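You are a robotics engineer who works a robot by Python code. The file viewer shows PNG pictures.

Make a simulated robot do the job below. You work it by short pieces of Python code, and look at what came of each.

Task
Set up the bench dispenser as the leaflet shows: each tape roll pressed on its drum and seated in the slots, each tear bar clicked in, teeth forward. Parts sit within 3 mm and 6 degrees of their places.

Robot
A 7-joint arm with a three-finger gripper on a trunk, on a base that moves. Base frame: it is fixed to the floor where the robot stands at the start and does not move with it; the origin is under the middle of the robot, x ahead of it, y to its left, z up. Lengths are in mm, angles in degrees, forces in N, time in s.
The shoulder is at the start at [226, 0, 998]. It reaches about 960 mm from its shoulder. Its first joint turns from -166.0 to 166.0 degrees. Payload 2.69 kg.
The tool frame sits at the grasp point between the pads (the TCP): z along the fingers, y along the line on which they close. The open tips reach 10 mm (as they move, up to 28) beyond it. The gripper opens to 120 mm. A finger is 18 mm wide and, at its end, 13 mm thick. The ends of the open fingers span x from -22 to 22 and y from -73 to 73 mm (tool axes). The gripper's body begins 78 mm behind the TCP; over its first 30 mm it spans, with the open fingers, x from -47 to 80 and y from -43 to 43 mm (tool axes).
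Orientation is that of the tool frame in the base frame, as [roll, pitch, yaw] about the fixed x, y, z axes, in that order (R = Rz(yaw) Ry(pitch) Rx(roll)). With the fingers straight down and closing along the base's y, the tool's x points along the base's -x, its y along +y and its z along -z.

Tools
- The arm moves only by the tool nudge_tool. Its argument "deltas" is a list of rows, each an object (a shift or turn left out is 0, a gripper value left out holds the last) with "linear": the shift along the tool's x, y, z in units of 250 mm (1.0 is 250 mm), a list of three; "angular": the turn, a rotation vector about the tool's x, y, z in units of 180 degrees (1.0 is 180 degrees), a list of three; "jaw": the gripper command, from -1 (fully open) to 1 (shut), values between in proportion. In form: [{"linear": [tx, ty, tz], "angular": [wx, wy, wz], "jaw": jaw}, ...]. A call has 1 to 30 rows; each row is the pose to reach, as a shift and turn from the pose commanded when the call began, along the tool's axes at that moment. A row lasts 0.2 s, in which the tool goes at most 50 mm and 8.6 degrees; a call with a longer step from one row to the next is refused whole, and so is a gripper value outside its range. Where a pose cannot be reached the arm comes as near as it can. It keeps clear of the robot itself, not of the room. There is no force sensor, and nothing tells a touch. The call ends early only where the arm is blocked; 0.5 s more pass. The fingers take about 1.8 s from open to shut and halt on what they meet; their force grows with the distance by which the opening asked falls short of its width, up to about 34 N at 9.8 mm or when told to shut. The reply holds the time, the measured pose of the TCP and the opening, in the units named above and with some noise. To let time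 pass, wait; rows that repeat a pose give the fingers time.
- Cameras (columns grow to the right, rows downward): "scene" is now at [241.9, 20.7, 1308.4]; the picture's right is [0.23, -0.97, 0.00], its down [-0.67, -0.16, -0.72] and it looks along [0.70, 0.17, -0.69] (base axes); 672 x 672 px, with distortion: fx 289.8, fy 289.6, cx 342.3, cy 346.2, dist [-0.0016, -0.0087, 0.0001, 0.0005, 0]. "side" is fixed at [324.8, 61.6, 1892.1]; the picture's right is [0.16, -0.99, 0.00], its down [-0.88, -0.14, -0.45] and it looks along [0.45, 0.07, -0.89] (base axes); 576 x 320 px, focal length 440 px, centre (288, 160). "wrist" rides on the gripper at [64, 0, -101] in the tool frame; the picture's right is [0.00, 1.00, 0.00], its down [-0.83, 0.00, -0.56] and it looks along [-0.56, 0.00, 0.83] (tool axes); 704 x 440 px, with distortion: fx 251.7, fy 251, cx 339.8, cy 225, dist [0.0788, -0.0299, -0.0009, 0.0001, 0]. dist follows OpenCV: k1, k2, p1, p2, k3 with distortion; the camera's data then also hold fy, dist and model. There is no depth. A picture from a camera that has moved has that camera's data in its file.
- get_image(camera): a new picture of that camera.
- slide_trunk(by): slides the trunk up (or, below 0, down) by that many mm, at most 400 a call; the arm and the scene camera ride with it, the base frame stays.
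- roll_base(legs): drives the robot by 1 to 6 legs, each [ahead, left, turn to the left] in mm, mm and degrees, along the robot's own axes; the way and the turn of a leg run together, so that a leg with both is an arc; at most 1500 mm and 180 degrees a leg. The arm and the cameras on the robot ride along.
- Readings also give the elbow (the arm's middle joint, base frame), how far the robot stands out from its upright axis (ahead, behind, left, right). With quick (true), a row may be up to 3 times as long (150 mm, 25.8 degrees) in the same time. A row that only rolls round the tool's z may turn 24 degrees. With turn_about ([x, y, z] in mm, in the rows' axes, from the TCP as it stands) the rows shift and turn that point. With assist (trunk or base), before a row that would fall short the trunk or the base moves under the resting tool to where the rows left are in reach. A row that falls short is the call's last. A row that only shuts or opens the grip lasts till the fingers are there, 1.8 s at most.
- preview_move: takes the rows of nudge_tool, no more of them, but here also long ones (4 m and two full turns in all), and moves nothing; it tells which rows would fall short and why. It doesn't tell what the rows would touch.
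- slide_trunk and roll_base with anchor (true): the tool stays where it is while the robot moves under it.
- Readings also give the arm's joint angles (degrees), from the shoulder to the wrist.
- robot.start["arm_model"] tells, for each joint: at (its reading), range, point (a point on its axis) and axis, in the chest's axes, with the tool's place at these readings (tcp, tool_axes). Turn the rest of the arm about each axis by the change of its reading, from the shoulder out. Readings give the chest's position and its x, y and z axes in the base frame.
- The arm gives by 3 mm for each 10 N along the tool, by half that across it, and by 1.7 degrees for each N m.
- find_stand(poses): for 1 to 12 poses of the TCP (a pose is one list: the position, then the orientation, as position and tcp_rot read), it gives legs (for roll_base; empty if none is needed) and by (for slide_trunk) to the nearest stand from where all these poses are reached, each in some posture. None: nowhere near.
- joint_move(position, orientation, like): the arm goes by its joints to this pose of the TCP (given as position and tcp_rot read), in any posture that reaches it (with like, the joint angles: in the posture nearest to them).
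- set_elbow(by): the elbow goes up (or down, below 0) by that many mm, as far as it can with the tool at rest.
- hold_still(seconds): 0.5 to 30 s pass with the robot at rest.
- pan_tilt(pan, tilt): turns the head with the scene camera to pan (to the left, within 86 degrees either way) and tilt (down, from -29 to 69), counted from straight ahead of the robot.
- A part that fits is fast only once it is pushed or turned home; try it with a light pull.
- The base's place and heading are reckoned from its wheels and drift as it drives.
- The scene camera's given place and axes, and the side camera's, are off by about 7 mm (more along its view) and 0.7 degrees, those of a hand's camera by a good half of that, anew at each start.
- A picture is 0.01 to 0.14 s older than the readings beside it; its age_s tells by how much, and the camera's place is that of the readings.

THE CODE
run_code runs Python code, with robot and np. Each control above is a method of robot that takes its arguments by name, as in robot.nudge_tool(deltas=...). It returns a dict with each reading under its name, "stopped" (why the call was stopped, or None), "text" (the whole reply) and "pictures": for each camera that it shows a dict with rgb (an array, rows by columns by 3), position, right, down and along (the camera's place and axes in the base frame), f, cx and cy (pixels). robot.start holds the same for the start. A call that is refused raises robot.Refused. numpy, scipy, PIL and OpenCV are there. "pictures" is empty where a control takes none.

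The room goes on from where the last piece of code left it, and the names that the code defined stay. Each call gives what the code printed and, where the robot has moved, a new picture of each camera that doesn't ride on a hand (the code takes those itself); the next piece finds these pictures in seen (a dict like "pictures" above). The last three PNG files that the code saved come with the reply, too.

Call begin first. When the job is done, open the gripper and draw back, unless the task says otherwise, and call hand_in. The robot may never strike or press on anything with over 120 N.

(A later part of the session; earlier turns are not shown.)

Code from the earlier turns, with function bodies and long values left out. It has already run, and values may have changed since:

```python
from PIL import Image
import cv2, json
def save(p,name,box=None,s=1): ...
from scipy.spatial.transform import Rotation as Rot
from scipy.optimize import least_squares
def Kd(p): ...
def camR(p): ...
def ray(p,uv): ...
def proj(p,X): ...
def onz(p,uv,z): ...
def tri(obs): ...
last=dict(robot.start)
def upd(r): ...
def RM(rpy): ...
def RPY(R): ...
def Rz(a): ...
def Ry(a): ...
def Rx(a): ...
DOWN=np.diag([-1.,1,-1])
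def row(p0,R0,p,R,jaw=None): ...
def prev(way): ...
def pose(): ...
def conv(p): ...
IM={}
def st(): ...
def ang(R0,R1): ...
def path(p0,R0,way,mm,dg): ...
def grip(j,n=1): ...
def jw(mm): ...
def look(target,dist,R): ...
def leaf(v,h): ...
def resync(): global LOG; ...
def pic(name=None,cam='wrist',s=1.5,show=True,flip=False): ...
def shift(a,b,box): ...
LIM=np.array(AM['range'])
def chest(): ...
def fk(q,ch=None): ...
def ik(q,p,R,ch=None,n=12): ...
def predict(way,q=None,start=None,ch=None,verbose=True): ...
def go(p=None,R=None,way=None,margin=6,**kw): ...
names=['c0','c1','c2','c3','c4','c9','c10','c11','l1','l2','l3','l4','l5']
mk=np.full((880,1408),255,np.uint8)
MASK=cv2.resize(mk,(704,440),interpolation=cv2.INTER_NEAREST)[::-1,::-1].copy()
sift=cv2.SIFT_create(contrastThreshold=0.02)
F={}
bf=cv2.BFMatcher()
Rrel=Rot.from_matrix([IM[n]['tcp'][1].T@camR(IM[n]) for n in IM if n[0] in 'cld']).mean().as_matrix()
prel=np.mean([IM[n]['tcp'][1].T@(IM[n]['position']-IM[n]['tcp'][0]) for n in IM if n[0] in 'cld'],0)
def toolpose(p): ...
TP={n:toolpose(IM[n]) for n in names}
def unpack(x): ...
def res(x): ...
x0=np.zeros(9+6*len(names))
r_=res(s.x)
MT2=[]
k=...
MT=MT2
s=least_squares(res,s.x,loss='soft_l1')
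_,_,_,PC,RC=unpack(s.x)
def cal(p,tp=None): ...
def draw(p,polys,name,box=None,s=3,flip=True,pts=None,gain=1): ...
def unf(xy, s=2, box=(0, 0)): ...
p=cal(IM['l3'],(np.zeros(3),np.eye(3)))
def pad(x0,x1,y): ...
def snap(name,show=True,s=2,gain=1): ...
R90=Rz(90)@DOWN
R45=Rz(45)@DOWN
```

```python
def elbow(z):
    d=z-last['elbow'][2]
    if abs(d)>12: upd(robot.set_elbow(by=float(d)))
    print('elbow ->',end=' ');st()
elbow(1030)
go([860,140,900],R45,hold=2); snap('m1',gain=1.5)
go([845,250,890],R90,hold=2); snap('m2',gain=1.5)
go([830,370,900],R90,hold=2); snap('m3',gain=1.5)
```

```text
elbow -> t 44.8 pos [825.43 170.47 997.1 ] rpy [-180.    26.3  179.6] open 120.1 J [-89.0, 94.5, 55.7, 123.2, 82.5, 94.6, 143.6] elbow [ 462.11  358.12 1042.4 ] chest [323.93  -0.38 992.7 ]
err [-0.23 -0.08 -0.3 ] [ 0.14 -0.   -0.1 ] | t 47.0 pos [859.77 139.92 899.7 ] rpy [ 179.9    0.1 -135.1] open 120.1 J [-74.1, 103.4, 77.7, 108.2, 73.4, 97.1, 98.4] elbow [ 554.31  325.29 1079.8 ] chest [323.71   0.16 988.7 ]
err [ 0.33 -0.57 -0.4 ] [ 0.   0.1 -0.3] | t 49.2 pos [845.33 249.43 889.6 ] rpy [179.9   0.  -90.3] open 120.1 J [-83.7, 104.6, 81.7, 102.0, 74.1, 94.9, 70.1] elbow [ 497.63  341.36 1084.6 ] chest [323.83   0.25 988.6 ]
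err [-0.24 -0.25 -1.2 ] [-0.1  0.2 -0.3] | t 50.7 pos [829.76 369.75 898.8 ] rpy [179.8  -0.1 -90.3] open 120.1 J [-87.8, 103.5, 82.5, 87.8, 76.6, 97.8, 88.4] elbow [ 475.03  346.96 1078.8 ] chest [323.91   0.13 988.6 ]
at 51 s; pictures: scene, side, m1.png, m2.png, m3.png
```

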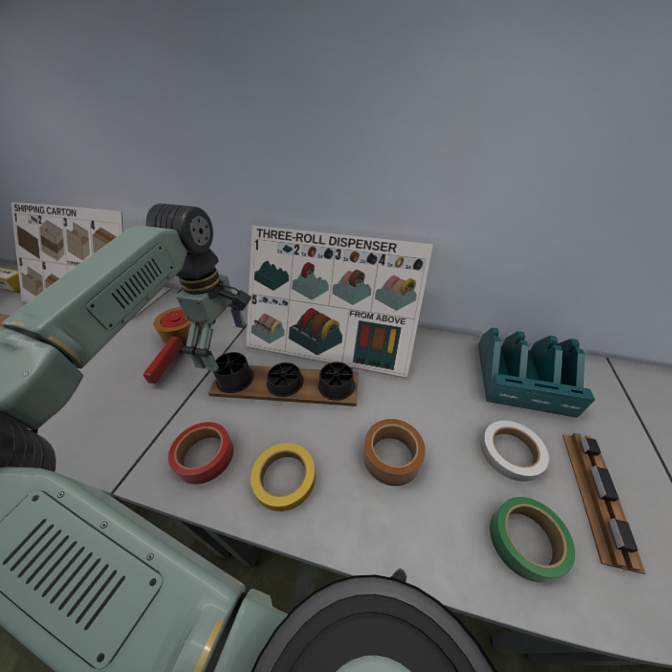

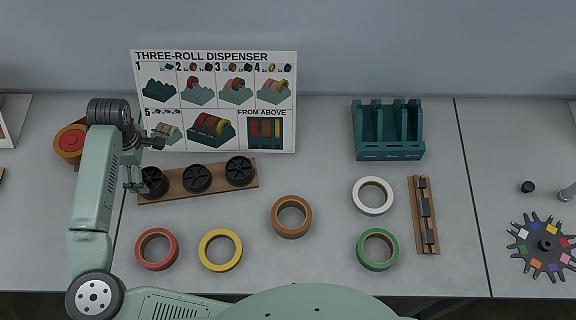

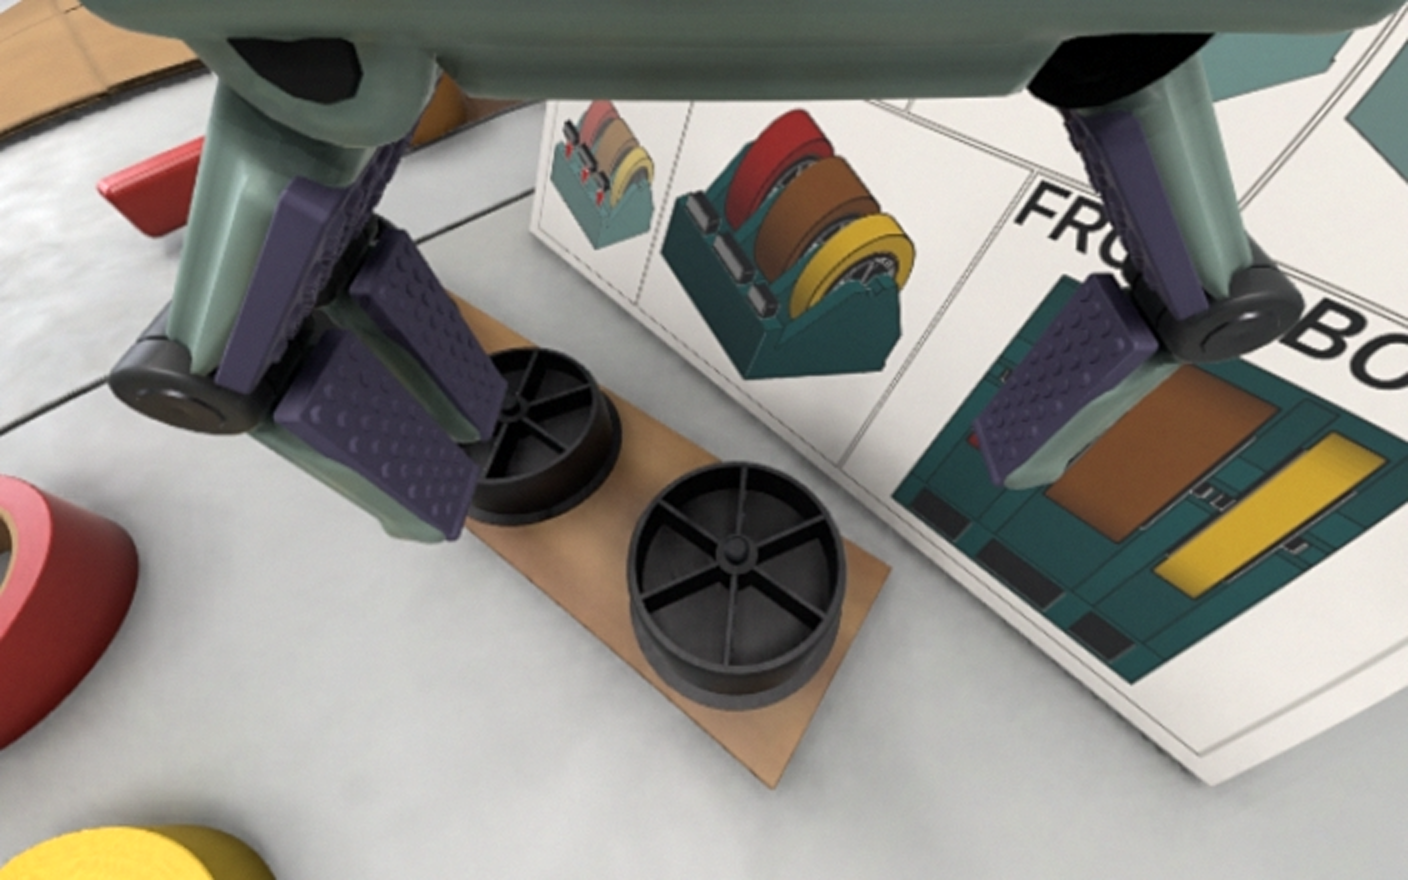

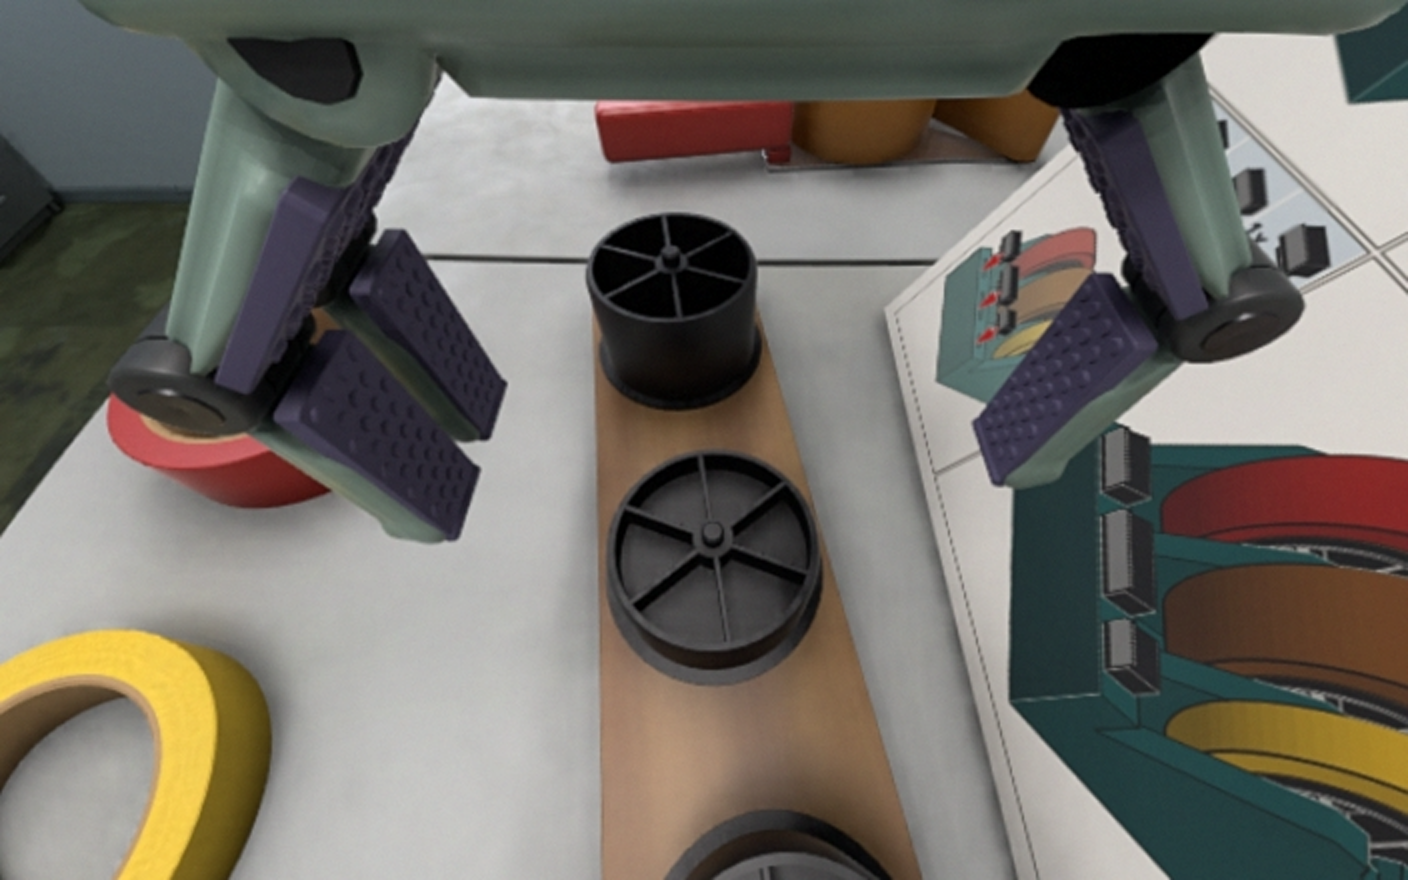

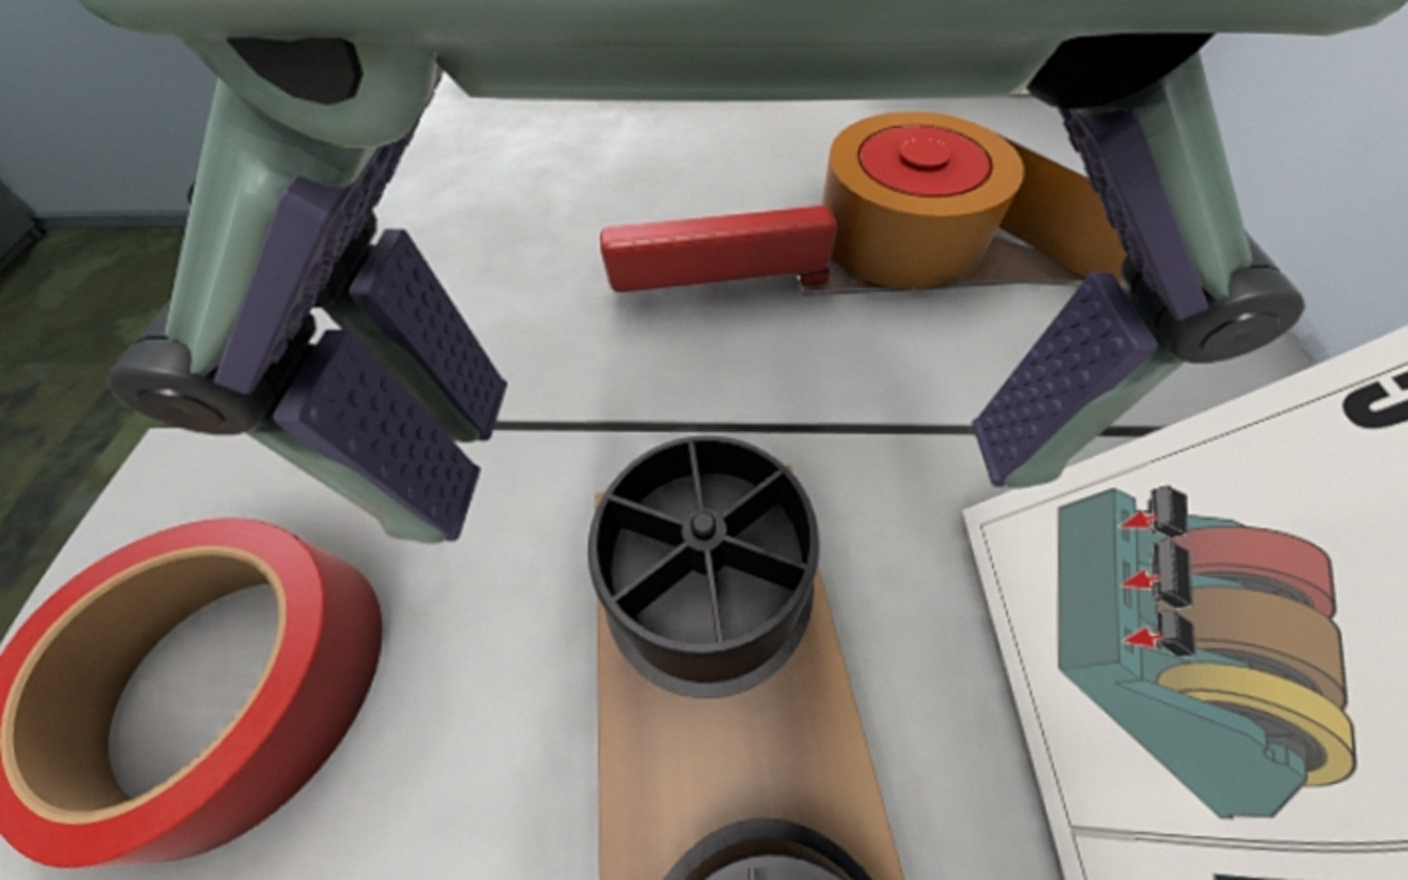

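```python
for n in ['l1','l2','l3','d1','d2','c0','c11']: IM[n]=cal(IM[n])
def t2(*obs):
    X,e=tri([(IM[n],unf(xy)) for n,xy in obs]); return X,np.round(np.abs(e).max(),1)
print('red axle',t2(('m1',(736,546)),('l1',(381,713)),('l2',(1225,740))))
print('yel axle',t2(('m1',(510,403)),('m2',(712,530))))
print('brn axle',t2(('m2',(672,252)),('m3',(704,519))))
print('board back right',t2(('m1',(891,568)),('l1',(655,632))))
print('leaflet BR',t2(('m1',(1212,785)),('l1',(992,604))))
print('leaflet BL',t2(('m2',(884,310)),('m3',(962,511)),('l2',(182,605)),('l3',(573,593))))
zb=t2(('m1',(891,568)),('l1',(655,632)))[0][2]
print('board front right',onz(IM['m1'],unf((774,788)),zb),'front left',onz(IM['m3'],unf((596,493)),zb),'back left',onz(IM['m3'],unf((791,465)),zb))
print('seam', [onz(IM[n],unf(xy),z)[1] for z in (740,745,750,755) for n,xy in (('m2',(820,263)),('m3',(820,429)))])
```

```text
red axle (array([858.02, 135.28, 838.37]), np.float64(2.5))
yel axle (array([839.59, 252.57, 823.49]), np.float64(1.4))
brn axle (array([820.72, 369.83, 847.89]), np.float64(0.4))
board back right (array([911.34,  96.1 , 787.94]), np.float64(0.4))
leaflet BR (array([928.1 , -21.55, 781.92]), np.float64(0.9))
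leaflet BL (array([933.22, 400.17, 785.07]), np.float64(1.5))
board front right [821.94  82.22 787.94] front left [767.96 408.81 787.94] back left [858.14 422.65 787.94]
seam [np.float64(498.13788770803063), np.float64(474.4478676503195), np.float64(491.8330051642907), np.float64(471.16689839462373), np.float64(485.52812262055073), np.float64(467.88592913892785), np.float64(479.2232400768107), np.float64(464.6049598832321)]
at 51 s; pictures: none, as the robot has not moved
```

```python
print(predict([([660,345,890],R90),([660,200,890],R90),([740,10,900],R45)]))
go([650,345,885],R90,hold=2); snap('r1',gain=1.3)
elbow(1040)
go([680,200,885],R90,hold=2); snap('r2',gain=1.3)
go([760,10,905],R90,hold=2); snap('r3',gain=1.3)
```

```text
q [-116.  101.   76.  116.   73.   98.   87.] elbow [ 303.  332. 1068.]
  q [-112.  105.   70.  135.   65.   93.   63.] elbow [ 325.  332. 1093.]
  q [-75. 110.  71. 134.  62.  89.  73.] elbow [ 544.  313. 1124.]
(np.float64(9.609030131381445), 4, np.float64(1067.8646099062676), array([-74.93, 110.16,  70.7 , 133.57,  62.38,  89.27,  72.95]))
err [-0.41 -0.48 -1.4 ] [-0.  -0.  -0.3] | t 52.7 pos [649.59 344.52 883.6 ] rpy [-180.     0.   -90.3] open 120.1 J [-117.8, 101.1, 76.2, 117.9, 73.7, 96.6, 87.8] elbow [ 294.1   328.44 1066.9 ] chest [323.52  -0.41 989.2 ]
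elbow -> t 53.4 pos [649.68 344.41 883.8 ] rpy [179.9   0.  -90.3] open 120.1 J [-116.9, 98.2, 74.7, 117.9, 75.5, 99.4, 87.0] elbow [ 294.39  332.84 1052.6 ] chest [324.66   0.42 988.3 ]
err [-0.92  0.84 -1.2 ] [ 0.   0.1 -0.3] | t 55.0 pos [679.08 200.84 883.8 ] rpy [179.9   0.  -90.3] open 120.1 J [-109.2, 105.8, 72.7, 133.5, 66.8, 91.2, 63.2] elbow [ 342.99  335.37 1096.9 ] chest [324.11   0.1  990.9 ]
Traceback (most recent call last):
  File "code21", line 6, in <module>
    go([760,10,905],R90,hold=2); snap('r3',gain=1.3)
    ~~^^^^^^^^^^^^^^^^^^^^^^^^^
  File "code14", line 49, in go
    raise RuntimeError(f'not moved: margin {m:.0f} on joint {w}, elbow z {ez:.0f}, q {np.round(q)}')
RuntimeError: not moved: margin 6 on joint 2, elbow z 1110, q [-75. 118.  75. 130.  59.  82.  33.]
at 55 s; pictures: scene, side, r1.png, r2.png
```

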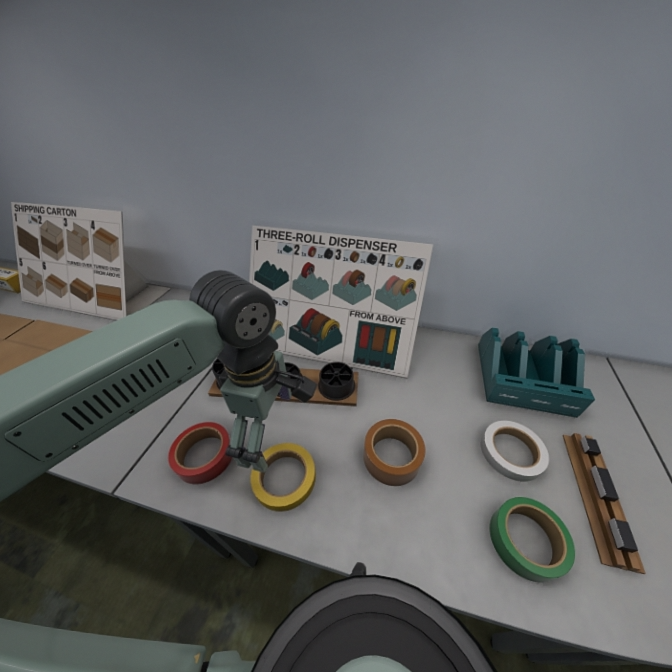

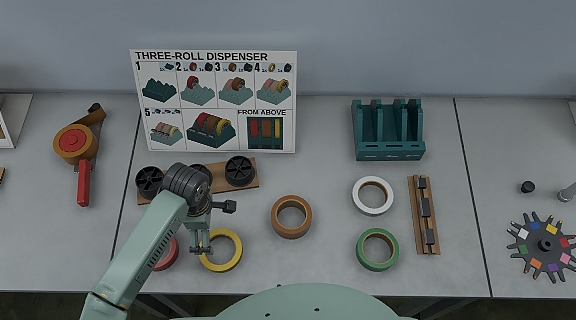

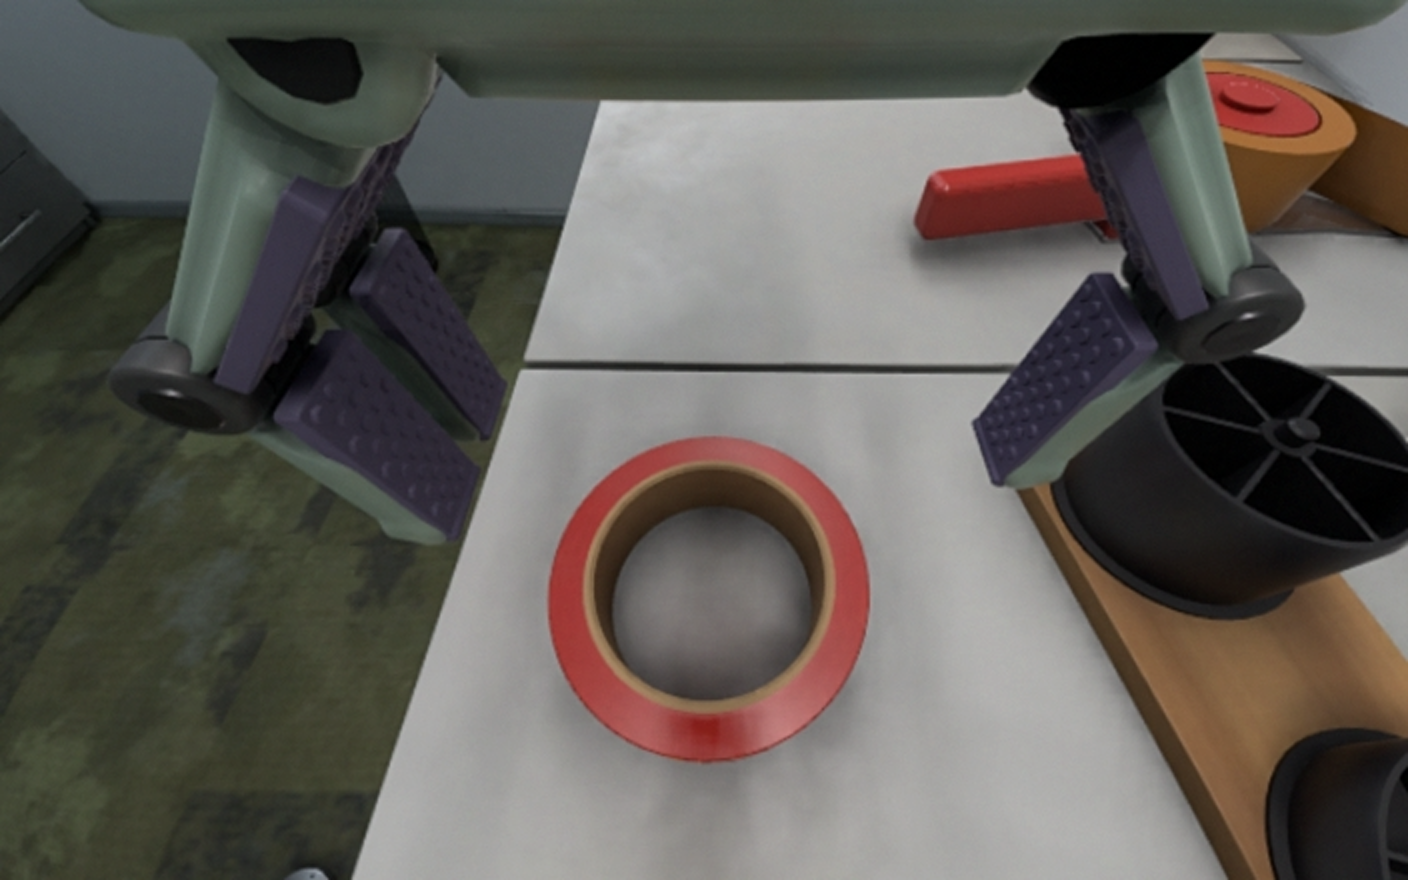

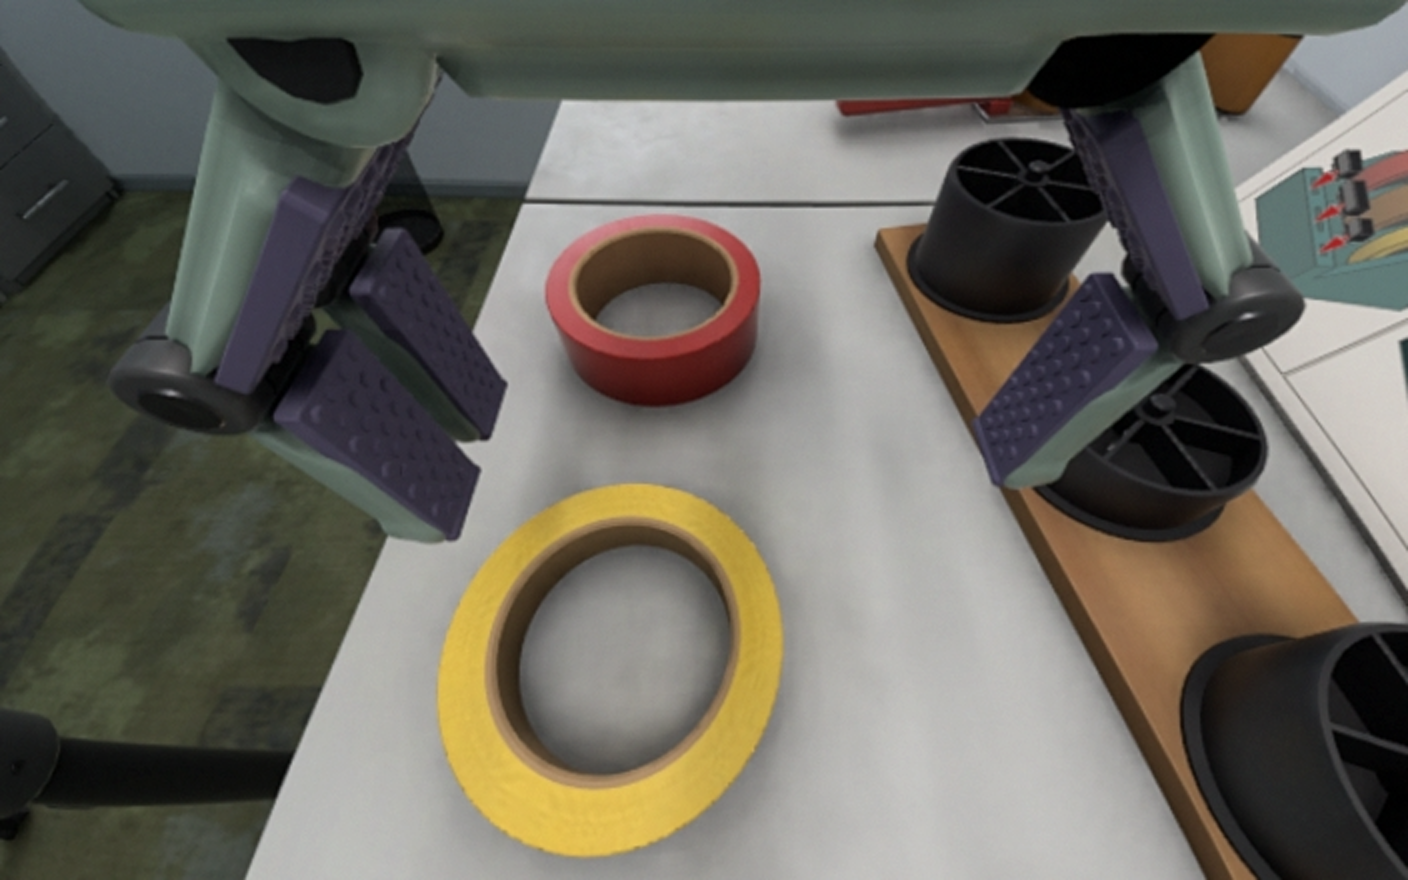

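```python
elbow(1020)
go([760,10,915],R90,hold=2); snap('r3',gain=1.3)
elbow(1040)
RP=lambda a: Rx(a)@R90
print(predict([([900,-280,1000],R90),([990,-420,950],RP(15)),([1000,-440,900],RP(30))]))
```

```text
elbow -> t 56.0 pos [679.   200.96 883.9 ] rpy [-180.    -0.1  -90.2] open 120.1 J [-104.7, 93.1, 67.6, 133.5, 72.0, 103.8, 58.5] elbow [ 367.27  355.73 1019.8 ] chest [323.99   0.02 991.3 ]
err [-0.05 -1.07 -1.2 ] [ 0.   0.2 -0.3] | t 58.1 pos [759.95   8.93 913.8 ] rpy [179.8   0.  -90.3] open 120.1 J [-72.0, 108.8, 70.1, 129.4, 63.0, 92.6, 28.8] elbow [ 561.02  308.84 1117.2 ] chest [324.65   0.32 989.5 ]
elbow -> t 59.0 pos [759.98   9.12 913.9 ] rpy [-179.9   -0.2  -90.4] open 120.1 J [-66.7, 96.0, 64.4, 129.3, 68.5, 105.3, 23.2] elbow [ 596.3   311.05 1042.4 ] chest [325.33  -0.5  988.3 ]
  q [-12. 112.  78.  78.  71. 105.  19.] elbow [ 757.   34. 1128.]
  q [ 30. 106.  94.  21.  92. 114.  43.] elbow [ 709. -205. 1084.]
  q [  652.   512.  1398. -7689.   665.  1423. -3580.] elbow [ 459.  143. 1319.]
(np.float64(-3407.7785186959604), 7, np.float64(1053.860610134078), array([  652.13,   512.05,  1397.97, -7688.73,   664.54,  1422.77, -3579.78]))
at 59 s; pictures: scene, side, r3.png
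```

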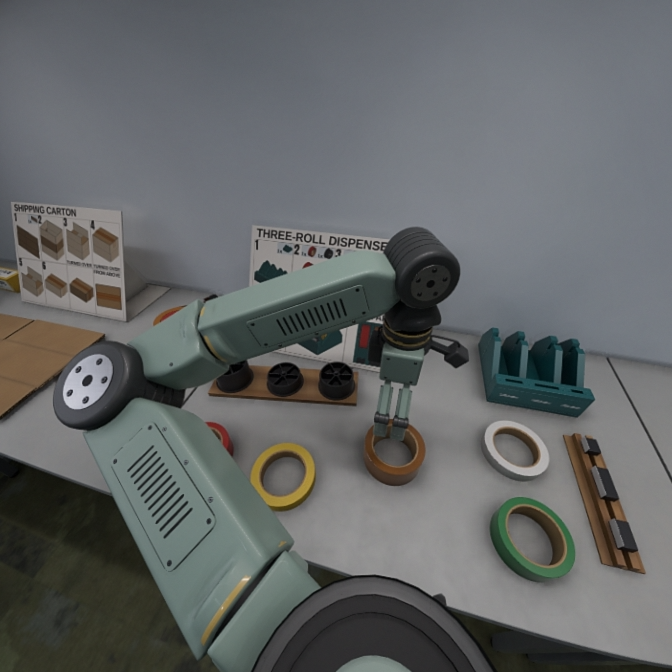

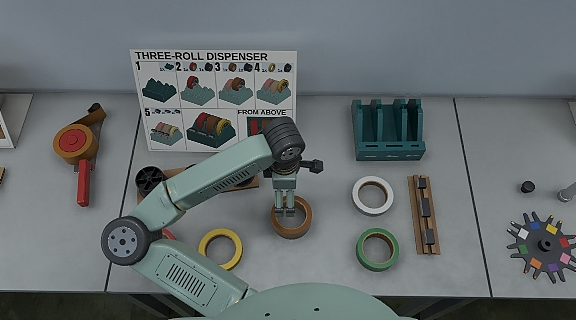

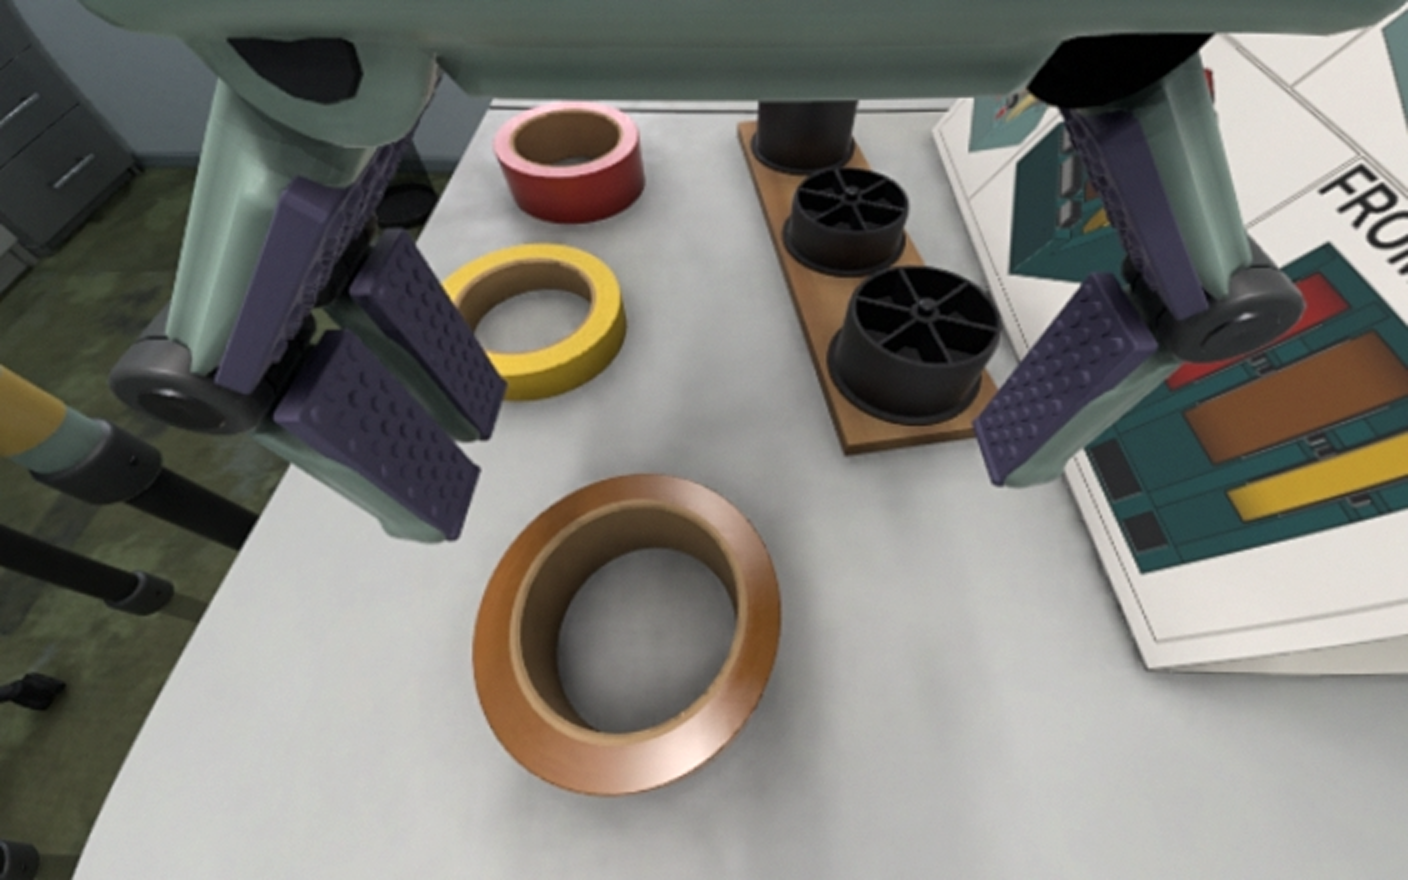

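```python
def best_q(p,R,ch,seeds,emin=960):
    best=(-99,None)
    for q in seeds:
        t,Rt,_,_=fk(q,ch)
        for a,b in path(t,Rt,[(np.array(p,float),R)],80,20): q,e=ik(q,a,b,ch,n=6)
        q,e=ik(q,np.array(p,float),R,ch,n=20)
        if e>0.003: continue
        for sg in (1,-1):
            qq=q.copy()
            for k in range(25):
                t,Rt,pts,axs=fk(qq,ch)
                q2=qq.copy(); q2[6]=(q2[6]+180)%360-180
                m=np.minimum(q2-LIM[:,0],LIM[:,1]-q2).min()
                if pts[3][2]>emin and m>best[0]: best=(m,q2,pts[3])
                J=np.vstack([np.cross(axs,t-pts).T/300,axs.T]); nv=np.linalg.svd(J)[2][-1]
                if k==0: pv=nv*sg
                if nv@pv<0: nv=-nv
                pv=nv; qq,e=ik(qq+nv*6,np.array(p,float),R,ch,n=3)
    return best
RK=lambda phi,a: Rz(phi)@Rx(a-90)@R90
poses={'redroll':([650,345,800],R90),'brnroll':([730,0,810],R45),'redtilt':([858,135,818],RK(115,30)),'brntilt':([821,370,820],RK(118,30)),'yeltilt':([840,252,808],RK(189,30)),'plR':([1015,-215,870],RP(30)),'plY':([1015,-335,870],RP(30)),'plYup':([1015,-335,960],RP(30))}
qs=np.array(last['joint angles'])
for bu,bv in [(200,-150),(260,-150),(260,-80),(200,-250)]:
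    ch=(np.array([bu+124,bv,995.]),np.eye(3)); print(bu,bv)
    for k,(p,R) in poses.items():
        b=best_q(p,R,ch,[qs]); print('   ',k,round(b[0]),None if b[1] is None else (np.round(b[1]),np.round(b[2])))
```

```text
200 -150
    redroll 25 (array([-112.,   96.,   90.,   93.,   84.,   90.,  109.]), array([ 321.,  195., 1035.]))
    brnroll 13 (array([-93.,  87.,  80., 134.,  85.,  99.,  93.]), array([443., 211., 984.]))
    redtilt 7 (array([-108.,   88.,  100.,  138.,  157.,   58.,  -76.]), array([348., 203., 974.]))
    brntilt 36 (array([-117.,   85.,   95.,  108.,  128.,   32.,  -38.]), array([291., 185., 962.]))
    yeltilt 14 (array([ -70.,  109.,  117.,  105.,  122.,  101., -134.]), array([ 574.,  163., 1097.]))
    plR 11 (array([-17., 111., 108.,  72.,  83., 104.,  41.]), array([ 758.,  -82., 1116.]))
    plY 11 (array([  3., 113., 121.,  56.,  73., 103.,  41.]), array([ 761., -199., 1117.]))
    plYup 5 (array([  5., 118., 120.,  49.,  72., 110.,  48.]), array([ 746., -212., 1148.]))
260 -150
    redroll 26 (array([-121.,   98.,   91.,   98.,   83.,   88.,  113.]), array([ 331.,  174., 1042.]))
    brnroll 3 (array([-102.,   84.,   78.,  144.,   83.,  102.,   93.]), array([445., 208., 966.]))
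    redtilt 2 (array([-117.,   98.,  105.,  145.,  162.,   51.,  -86.]), array([ 353.,  185., 1036.]))
    brntilt 34 (array([-126.,   90.,   98.,  113.,  124.,   27.,  -36.]), array([301., 162., 987.]))
    yeltilt 12 (array([ -78.,  110.,  115.,  116.,  124.,  103., -137.]), array([ 585.,  180., 1105.]))
    plR 9 (array([-24., 115., 105.,  88.,  80., 103.,  32.]), array([ 801.,  -48., 1137.]))
    plY 9 (array([ -5., 113., 110.,  74.,  76., 106.,  28.]), array([ 821., -152., 1126.]))
    plYup 3 (array([ -4., 120., 107.,  69.,  73., 112.,  34.]), array([ 804., -159., 1164.]))
260 -80
    redroll 26 (array([-125.,   97.,   89.,  113.,   83.,   89.,  103.]), array([ 306.,  232., 1040.]))
    brnroll -1 (array([-91.,  84.,  77., 148.,  82., 102.,  77.]), array([515., 279., 964.]))
    redtilt -6 (array([-101.,  116.,  114.,  153.,  170.,   62., -114.]), array([ 452.,  250., 1139.]))
    brntilt 21 (array([-128.,   94.,  102.,  126.,  142.,   30.,  -58.]), array([ 291.,  225., 1013.]))
    yeltilt 10 (array([ -70.,  114.,  118.,  121.,  115.,  105., -148.]), array([ 628.,  224., 1128.]))
    plR 10 (array([-13., 114., 107.,  81.,  77., 105.,  29.]), array([ 816.,  -36., 1132.]))
    plY 9 (array([  9., 115., 121.,  62.,  68., 104.,  31.]), array([ 810., -160., 1129.]))
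    plYup 4 (array([ 10., 120., 119.,  55.,  66., 111.,  37.]), array([ 792., -168., 1163.]))
200 -250
    redroll 25 (array([-103.,   97.,   93.,   68.,   83.,   90.,  126.]), array([ 378.,  107., 1034.]))
    brnroll 23 (array([-102.,   97.,   85.,  124.,   82.,   90.,  112.]), array([ 384.,  107., 1041.]))
    redtilt 17 (array([-113.,   86.,   98.,  125.,  147.,   44.,  -62.]), array([316.,  94., 968.]))
    brntilt 37 (array([-111.,   87.,   95.,   87.,  101.,   25.,  -10.]), array([327.,  98., 974.]))
    yeltilt 20 (array([ -76.,  103.,  114.,   94.,  131.,   95., -121.]), array([ 539.,   86., 1064.]))
    plR 13 (array([-30., 111., 105.,  79.,  88., 102.,  47.]), array([ 734., -109., 1117.]))
    plY 11 (array([-14., 111., 109.,  70.,  83., 104.,  41.]), array([ 761., -198., 1115.]))
    plYup 5 (array([-13., 117., 106.,  64.,  80., 110.,  47.]), array([ 747., -210., 1153.]))
at 59 s; pictures: none, as the robot has not moved
```

```python
r=upd(robot.slide_trunk(by=35)); st()
r=upd(robot.roll_base(legs=[[0,-250,0]])); print(r['text']); st(); resync()
```

```text
t 60.0 pos [759.02  10.09 947.5 ] rpy [179.9   0.1 -90.3] open 120.1 J [-66.5, 96.0, 64.5, 129.3, 68.6, 105.5, 23.1] elbow [ 595.82  313.76 1076.3 ] chest [ 324.53    0.23 1022.9 ]
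time_s: 62.4
position: [786.5, -118.3, 948.4]
tcp_rot: [-180.0, 0.2, -81.4]
opening: 120.1
joint angles: [-66.5, 96.0, 64.4, 129.3, 68.5, 105.5, 23.1]
elbow: [578.5, 157.8, 1080.2]
trunk travel left (down, up): [-600.0, 13.0]
robot x, y, heading: [234.1, -216.7, 8.7]
stands out: [643.0, 306.0, 380.0, 306.0]
chest position: [359.7, -196.9, 1023.5]
chest axes: [[0.9881, 0.154, 0.0], [-0.154, 0.9881, 0.0011], [0.0002, -0.0011, 1.0]]
head pan, tilt: [13.5, 43.6]
t 62.4 pos [ 758.31 -239.88  948.4 ] rpy [-180.     0.2  -90.4] open 120.1 J [-66.5, 96.0, 64.4, 129.3, 68.5, 105.5, 23.1] elbow [ 596.06   65.36 1080.2 ] chest [ 324.47 -250.75 1023.5 ]
at 62 s; pictures: scene, side
```

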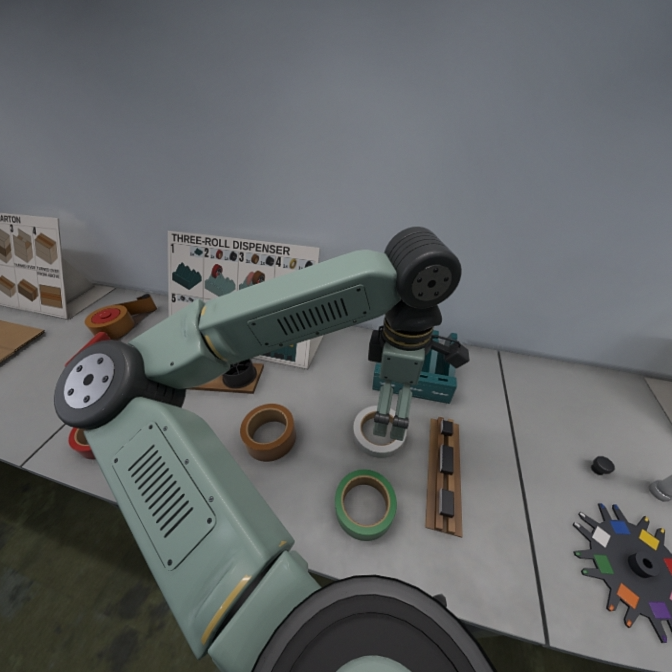

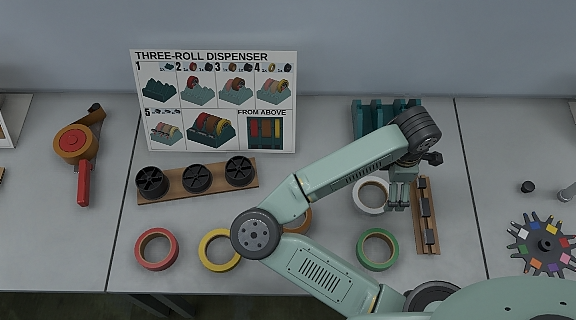

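```python
def t2(*obs):
    X,e=tri([(IM[n],unf(xy)) for n,xy in obs]); return X,np.round(np.abs(e).max(),1)
print('wall1 top back-left',t2(('d1',(571,215)),('d2',(511,373))))
print('wall4 top back-right',t2(('d1',(896,212)),('d2',(973,372))))
print('wall1 top front-left',t2(('d1',(560,268)),('d2',(481,478))))
print('wall4 top front-right',t2(('d1',(910,265)),('d2',(1009,478))))
print('front FL',t2(('d1',(539,466)),('d2',(414,861))))
print('front FR',t2(('d1',(937,463)),('d2',(1084,858))))
print('front BL',t2(('d1',(548,421)),('d2',(447,741))))
print('front BR',t2(('d1',(924,417)),('d2',(1048,739))))
print('bottom FL',onz(IM['d1'],unf((574,521)),779))
print('room wall',onz(IM['d2'],unf((1200,385)),779),onz(IM['d1'],unf((1000,262)),779))
```

```text
wall1 top back-left (array([1049.31, -190.77,  870.2 ]), np.float64(0.0))
wall4 top back-right (array([1050.31, -376.28,  870.75]), np.float64(0.3))
wall1 top front-left (array([ 999.95, -193.65,  873.51]), np.float64(0.1))
wall4 top front-right (array([1000.48, -373.64,  874.23]), np.float64(0.5))
front FL (array([ 898.6 , -194.16,  846.26]), np.float64(0.4))
front FR (array([ 899.73, -374.5 ,  845.87]), np.float64(1.1))
front BL (array([ 925.76, -192.11,  842.37]), np.float64(0.2))
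front BR (array([ 926.96, -375.73,  843.3 ]), np.float64(1.3))
bottom FL [ 900.56 -192.75  779.  ]
room wall [1116.62 -565.17  779.  ] [1119.82 -495.46  779.  ]
at 62 s; pictures: none, as the robot has not moved
```

```python
p=cal(IM['r3'],(np.zeros(3),np.eye(3)))
def onplane(p,uv,P0,n):
    v=ray(p,uv);o=p['position'];return o+v*((np.array(P0)-o)@n)/(v@n)
print('knuckle',onplane(p,unf((110,378)),[22,0,0],np.array([1.,0,0])),onplane(p,unf((1304,305)),[9,0,0],np.array([1.,0,0])))
go([960,-283,960],R90,hold=2); 
go([985,-300,945],R90,hold=2); snap('e1',gain=1.6)
go([985,-440,900],RP(15),hold=2,way=[([985,-440,945],RP(15)),([985,-445,890],RP(25))]); snap('e2',gain=1.6)
```

```text
knuckle [ 22.    77.38 -47.47] [  9.   -77.7  -46.87]
err [0.42 1.69 1.1 ] [0.1 0.1 0.2] | t 64.4 pos [ 960.42 -281.31  961.1 ] rpy [179.9   0.1 -89.8] open 120.1 J [-42.7, 105.1, 79.9, 88.5, 75.0, 100.3, 41.2] elbow [ 703.24  -40.41 1120.2 ] chest [ 322.85 -248.16 1022.7 ]
err [-0.15  0.35 -0.9 ] [0.1 0.  0.2] | t 65.6 pos [ 984.85 -299.65  944.1 ] rpy [180.    0.1 -89.8] open 120.1 J [-38.0, 104.1, 82.2, 83.2, 76.9, 99.2, 42.5] elbow [ 720.86  -60.82 1116.9 ] chest [ 322.76 -248.15 1022.7 ]
err [1.59 0.39 2.5 ] [0.  0.  0.1] | t 67.6 pos [ 986.59 -444.61  892.5 ] rpy [180.   25.  -89.9] open 120.1 J [-5.2, 106.7, 102.4, 66.6, 82.9, 107.0, 32.4] elbow [ 770.83 -252.9  1121.9 ] chest [ 323.09 -247.29 1024.1 ]
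at 68 s; pictures: scene, side, e1.png, e2.png
```

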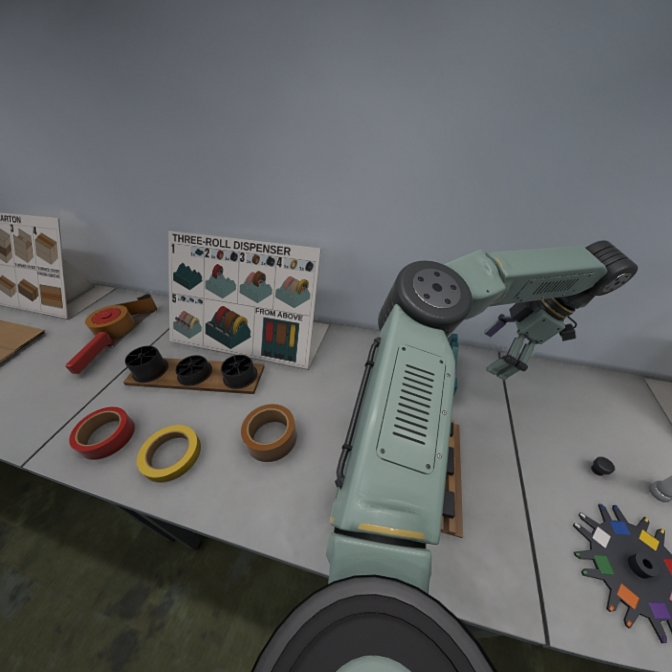

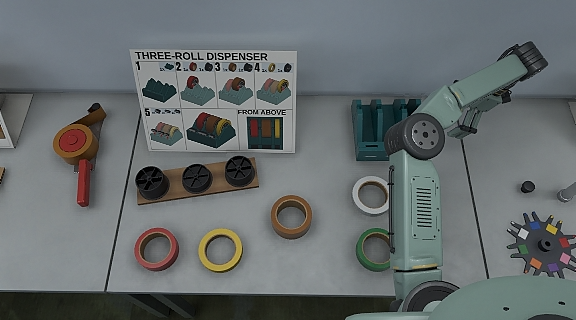

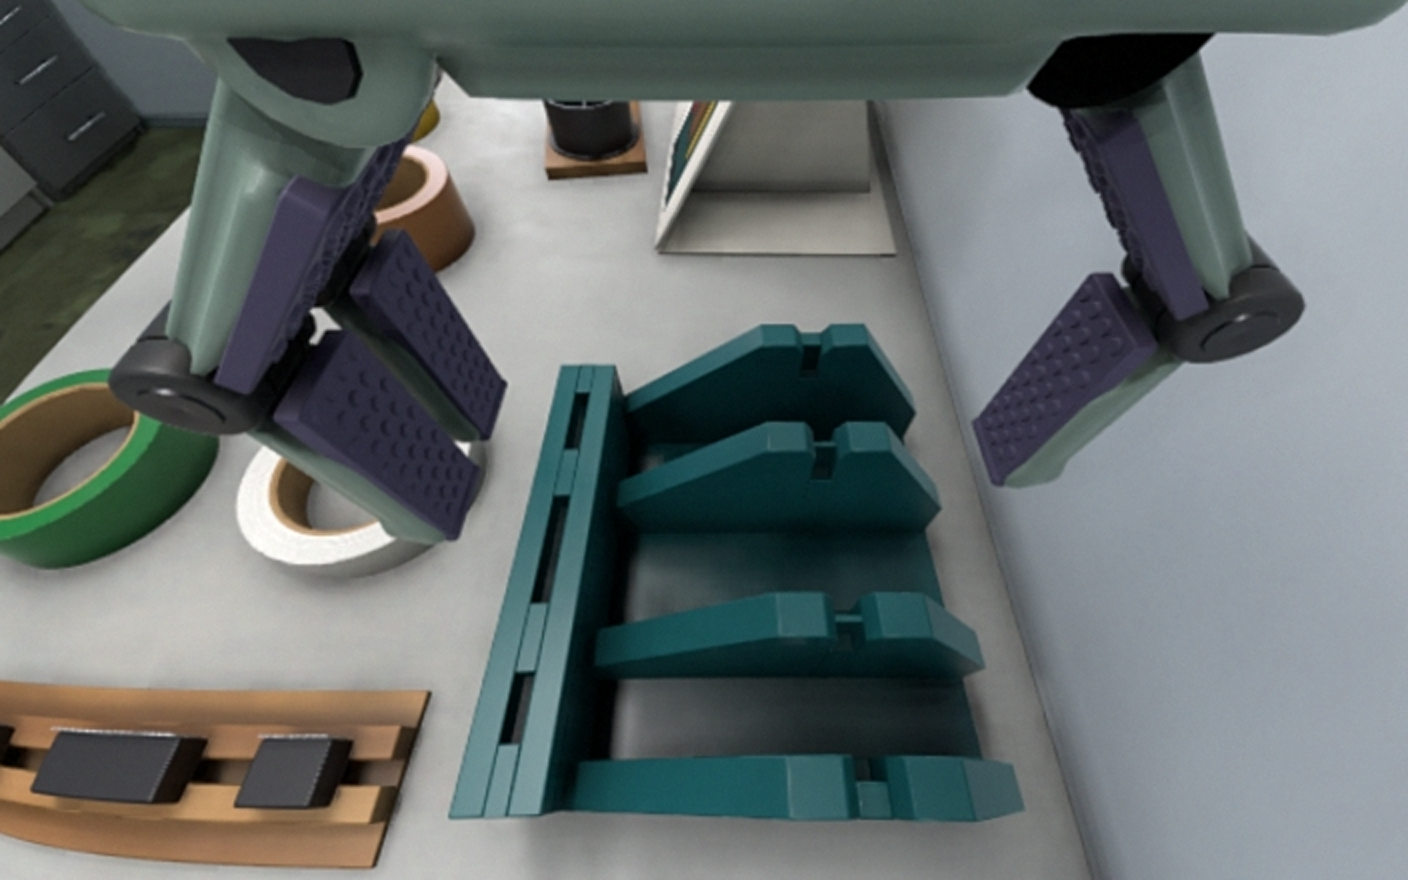

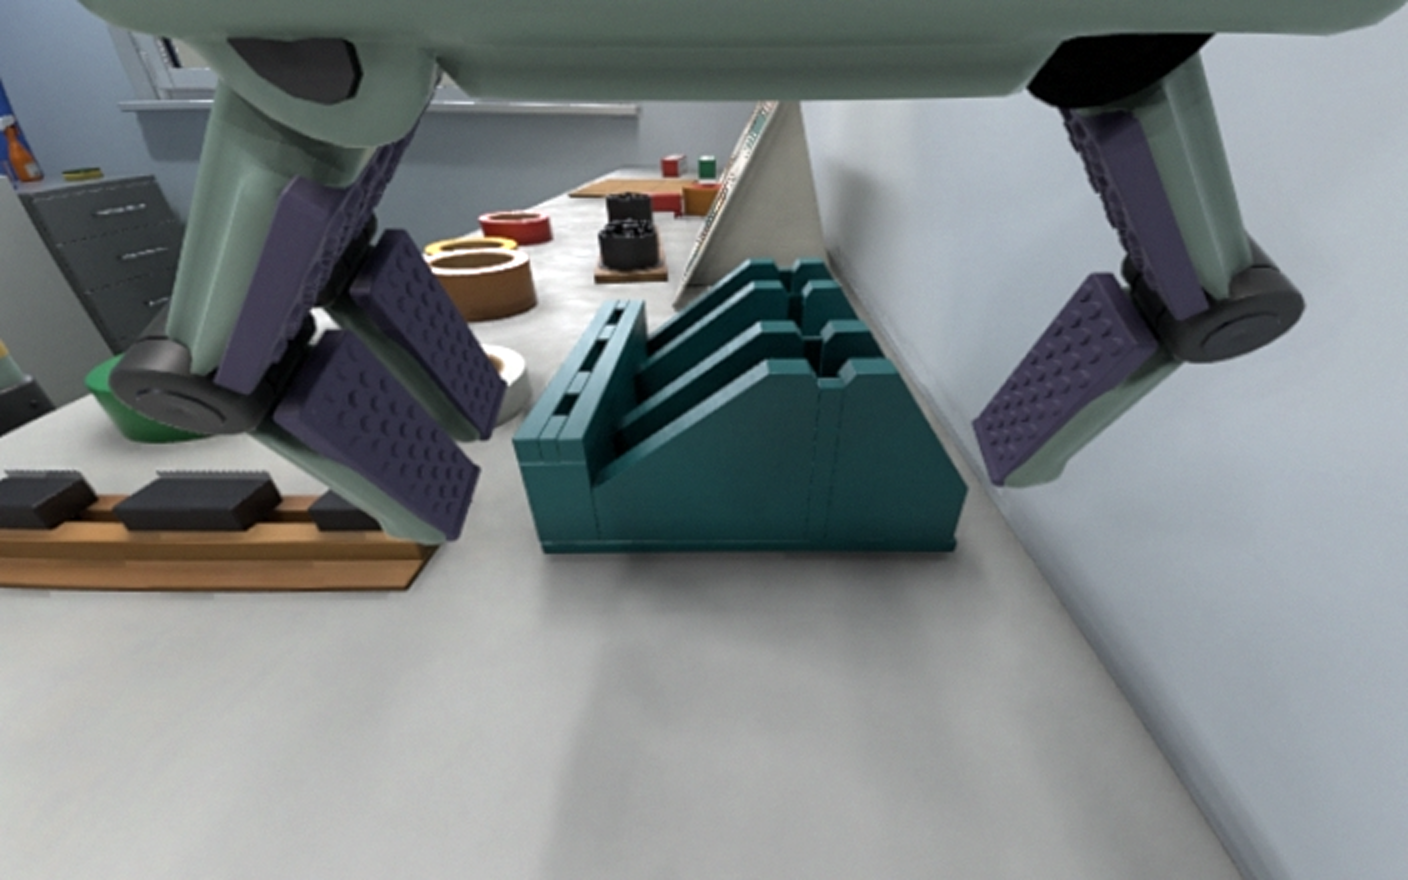

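```python
print('FR top',t2(('e1',(449,817)),('e2',(513,440))))
print('FL top',t2(('e1',(561,366)),('e2',(605,301))))
print('BR top of front block',t2(('e1',(541,816)),('e2',(580,440))))
print('back shoulder',t2(('e1',(1025,810)),('e2',(967,487))))
X=t2(('e1',(449,817)),('e2',(513,440)))[0]
for nm,xy in [('front bottom',(545,553)),('back bottom',(954,550)),('shoulder',(967,487)),('notch',(594,486)),('peak front',(770,374)),('peak back',(899,374)),('mouth front',(813,374)),('mouth back',(851,374)),('slot f',(819,388)),('slot b',(843,388))]:
    print(nm,onplane(IM['e2'],unf(xy),X,np.array([0,1.,0])))
draw(IM['e1'],[],'a.png',(360,150,530,420),5,gain=2.2)
draw(IM['e2'],[],'b.png',(350,120,490,220),8,gain=2.2);
```

```text
FR top (array([ 899.65, -372.88,  844.22]), np.float64(0.7))
FL top (array([ 898.73, -192.56,  844.17]), np.float64(0.3))
BR top of front block (array([ 926.65, -373.19,  844.21]), np.float64(0.5))
back shoulder (array([1085.94, -371.85,  819.77]), np.float64(0.3))
front bottom [ 901.11 -372.88  782.07]
back bottom [1088.23 -372.88  784.39]
shoulder [1085.48 -372.88  820.62]
notch [ 928.61 -372.88  820.8 ]
peak front [1001.02 -372.88  873.23]
peak back [1048.39 -372.88  873.04]
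mouth front [1016.93 -372.88  873.19]
mouth back [1030.9  -372.88  873.13]
slot f [1019.69 -372.88  867.37]
slot b [1028.66 -372.88  867.34]
at 68 s; pictures: a.png, b.png
```

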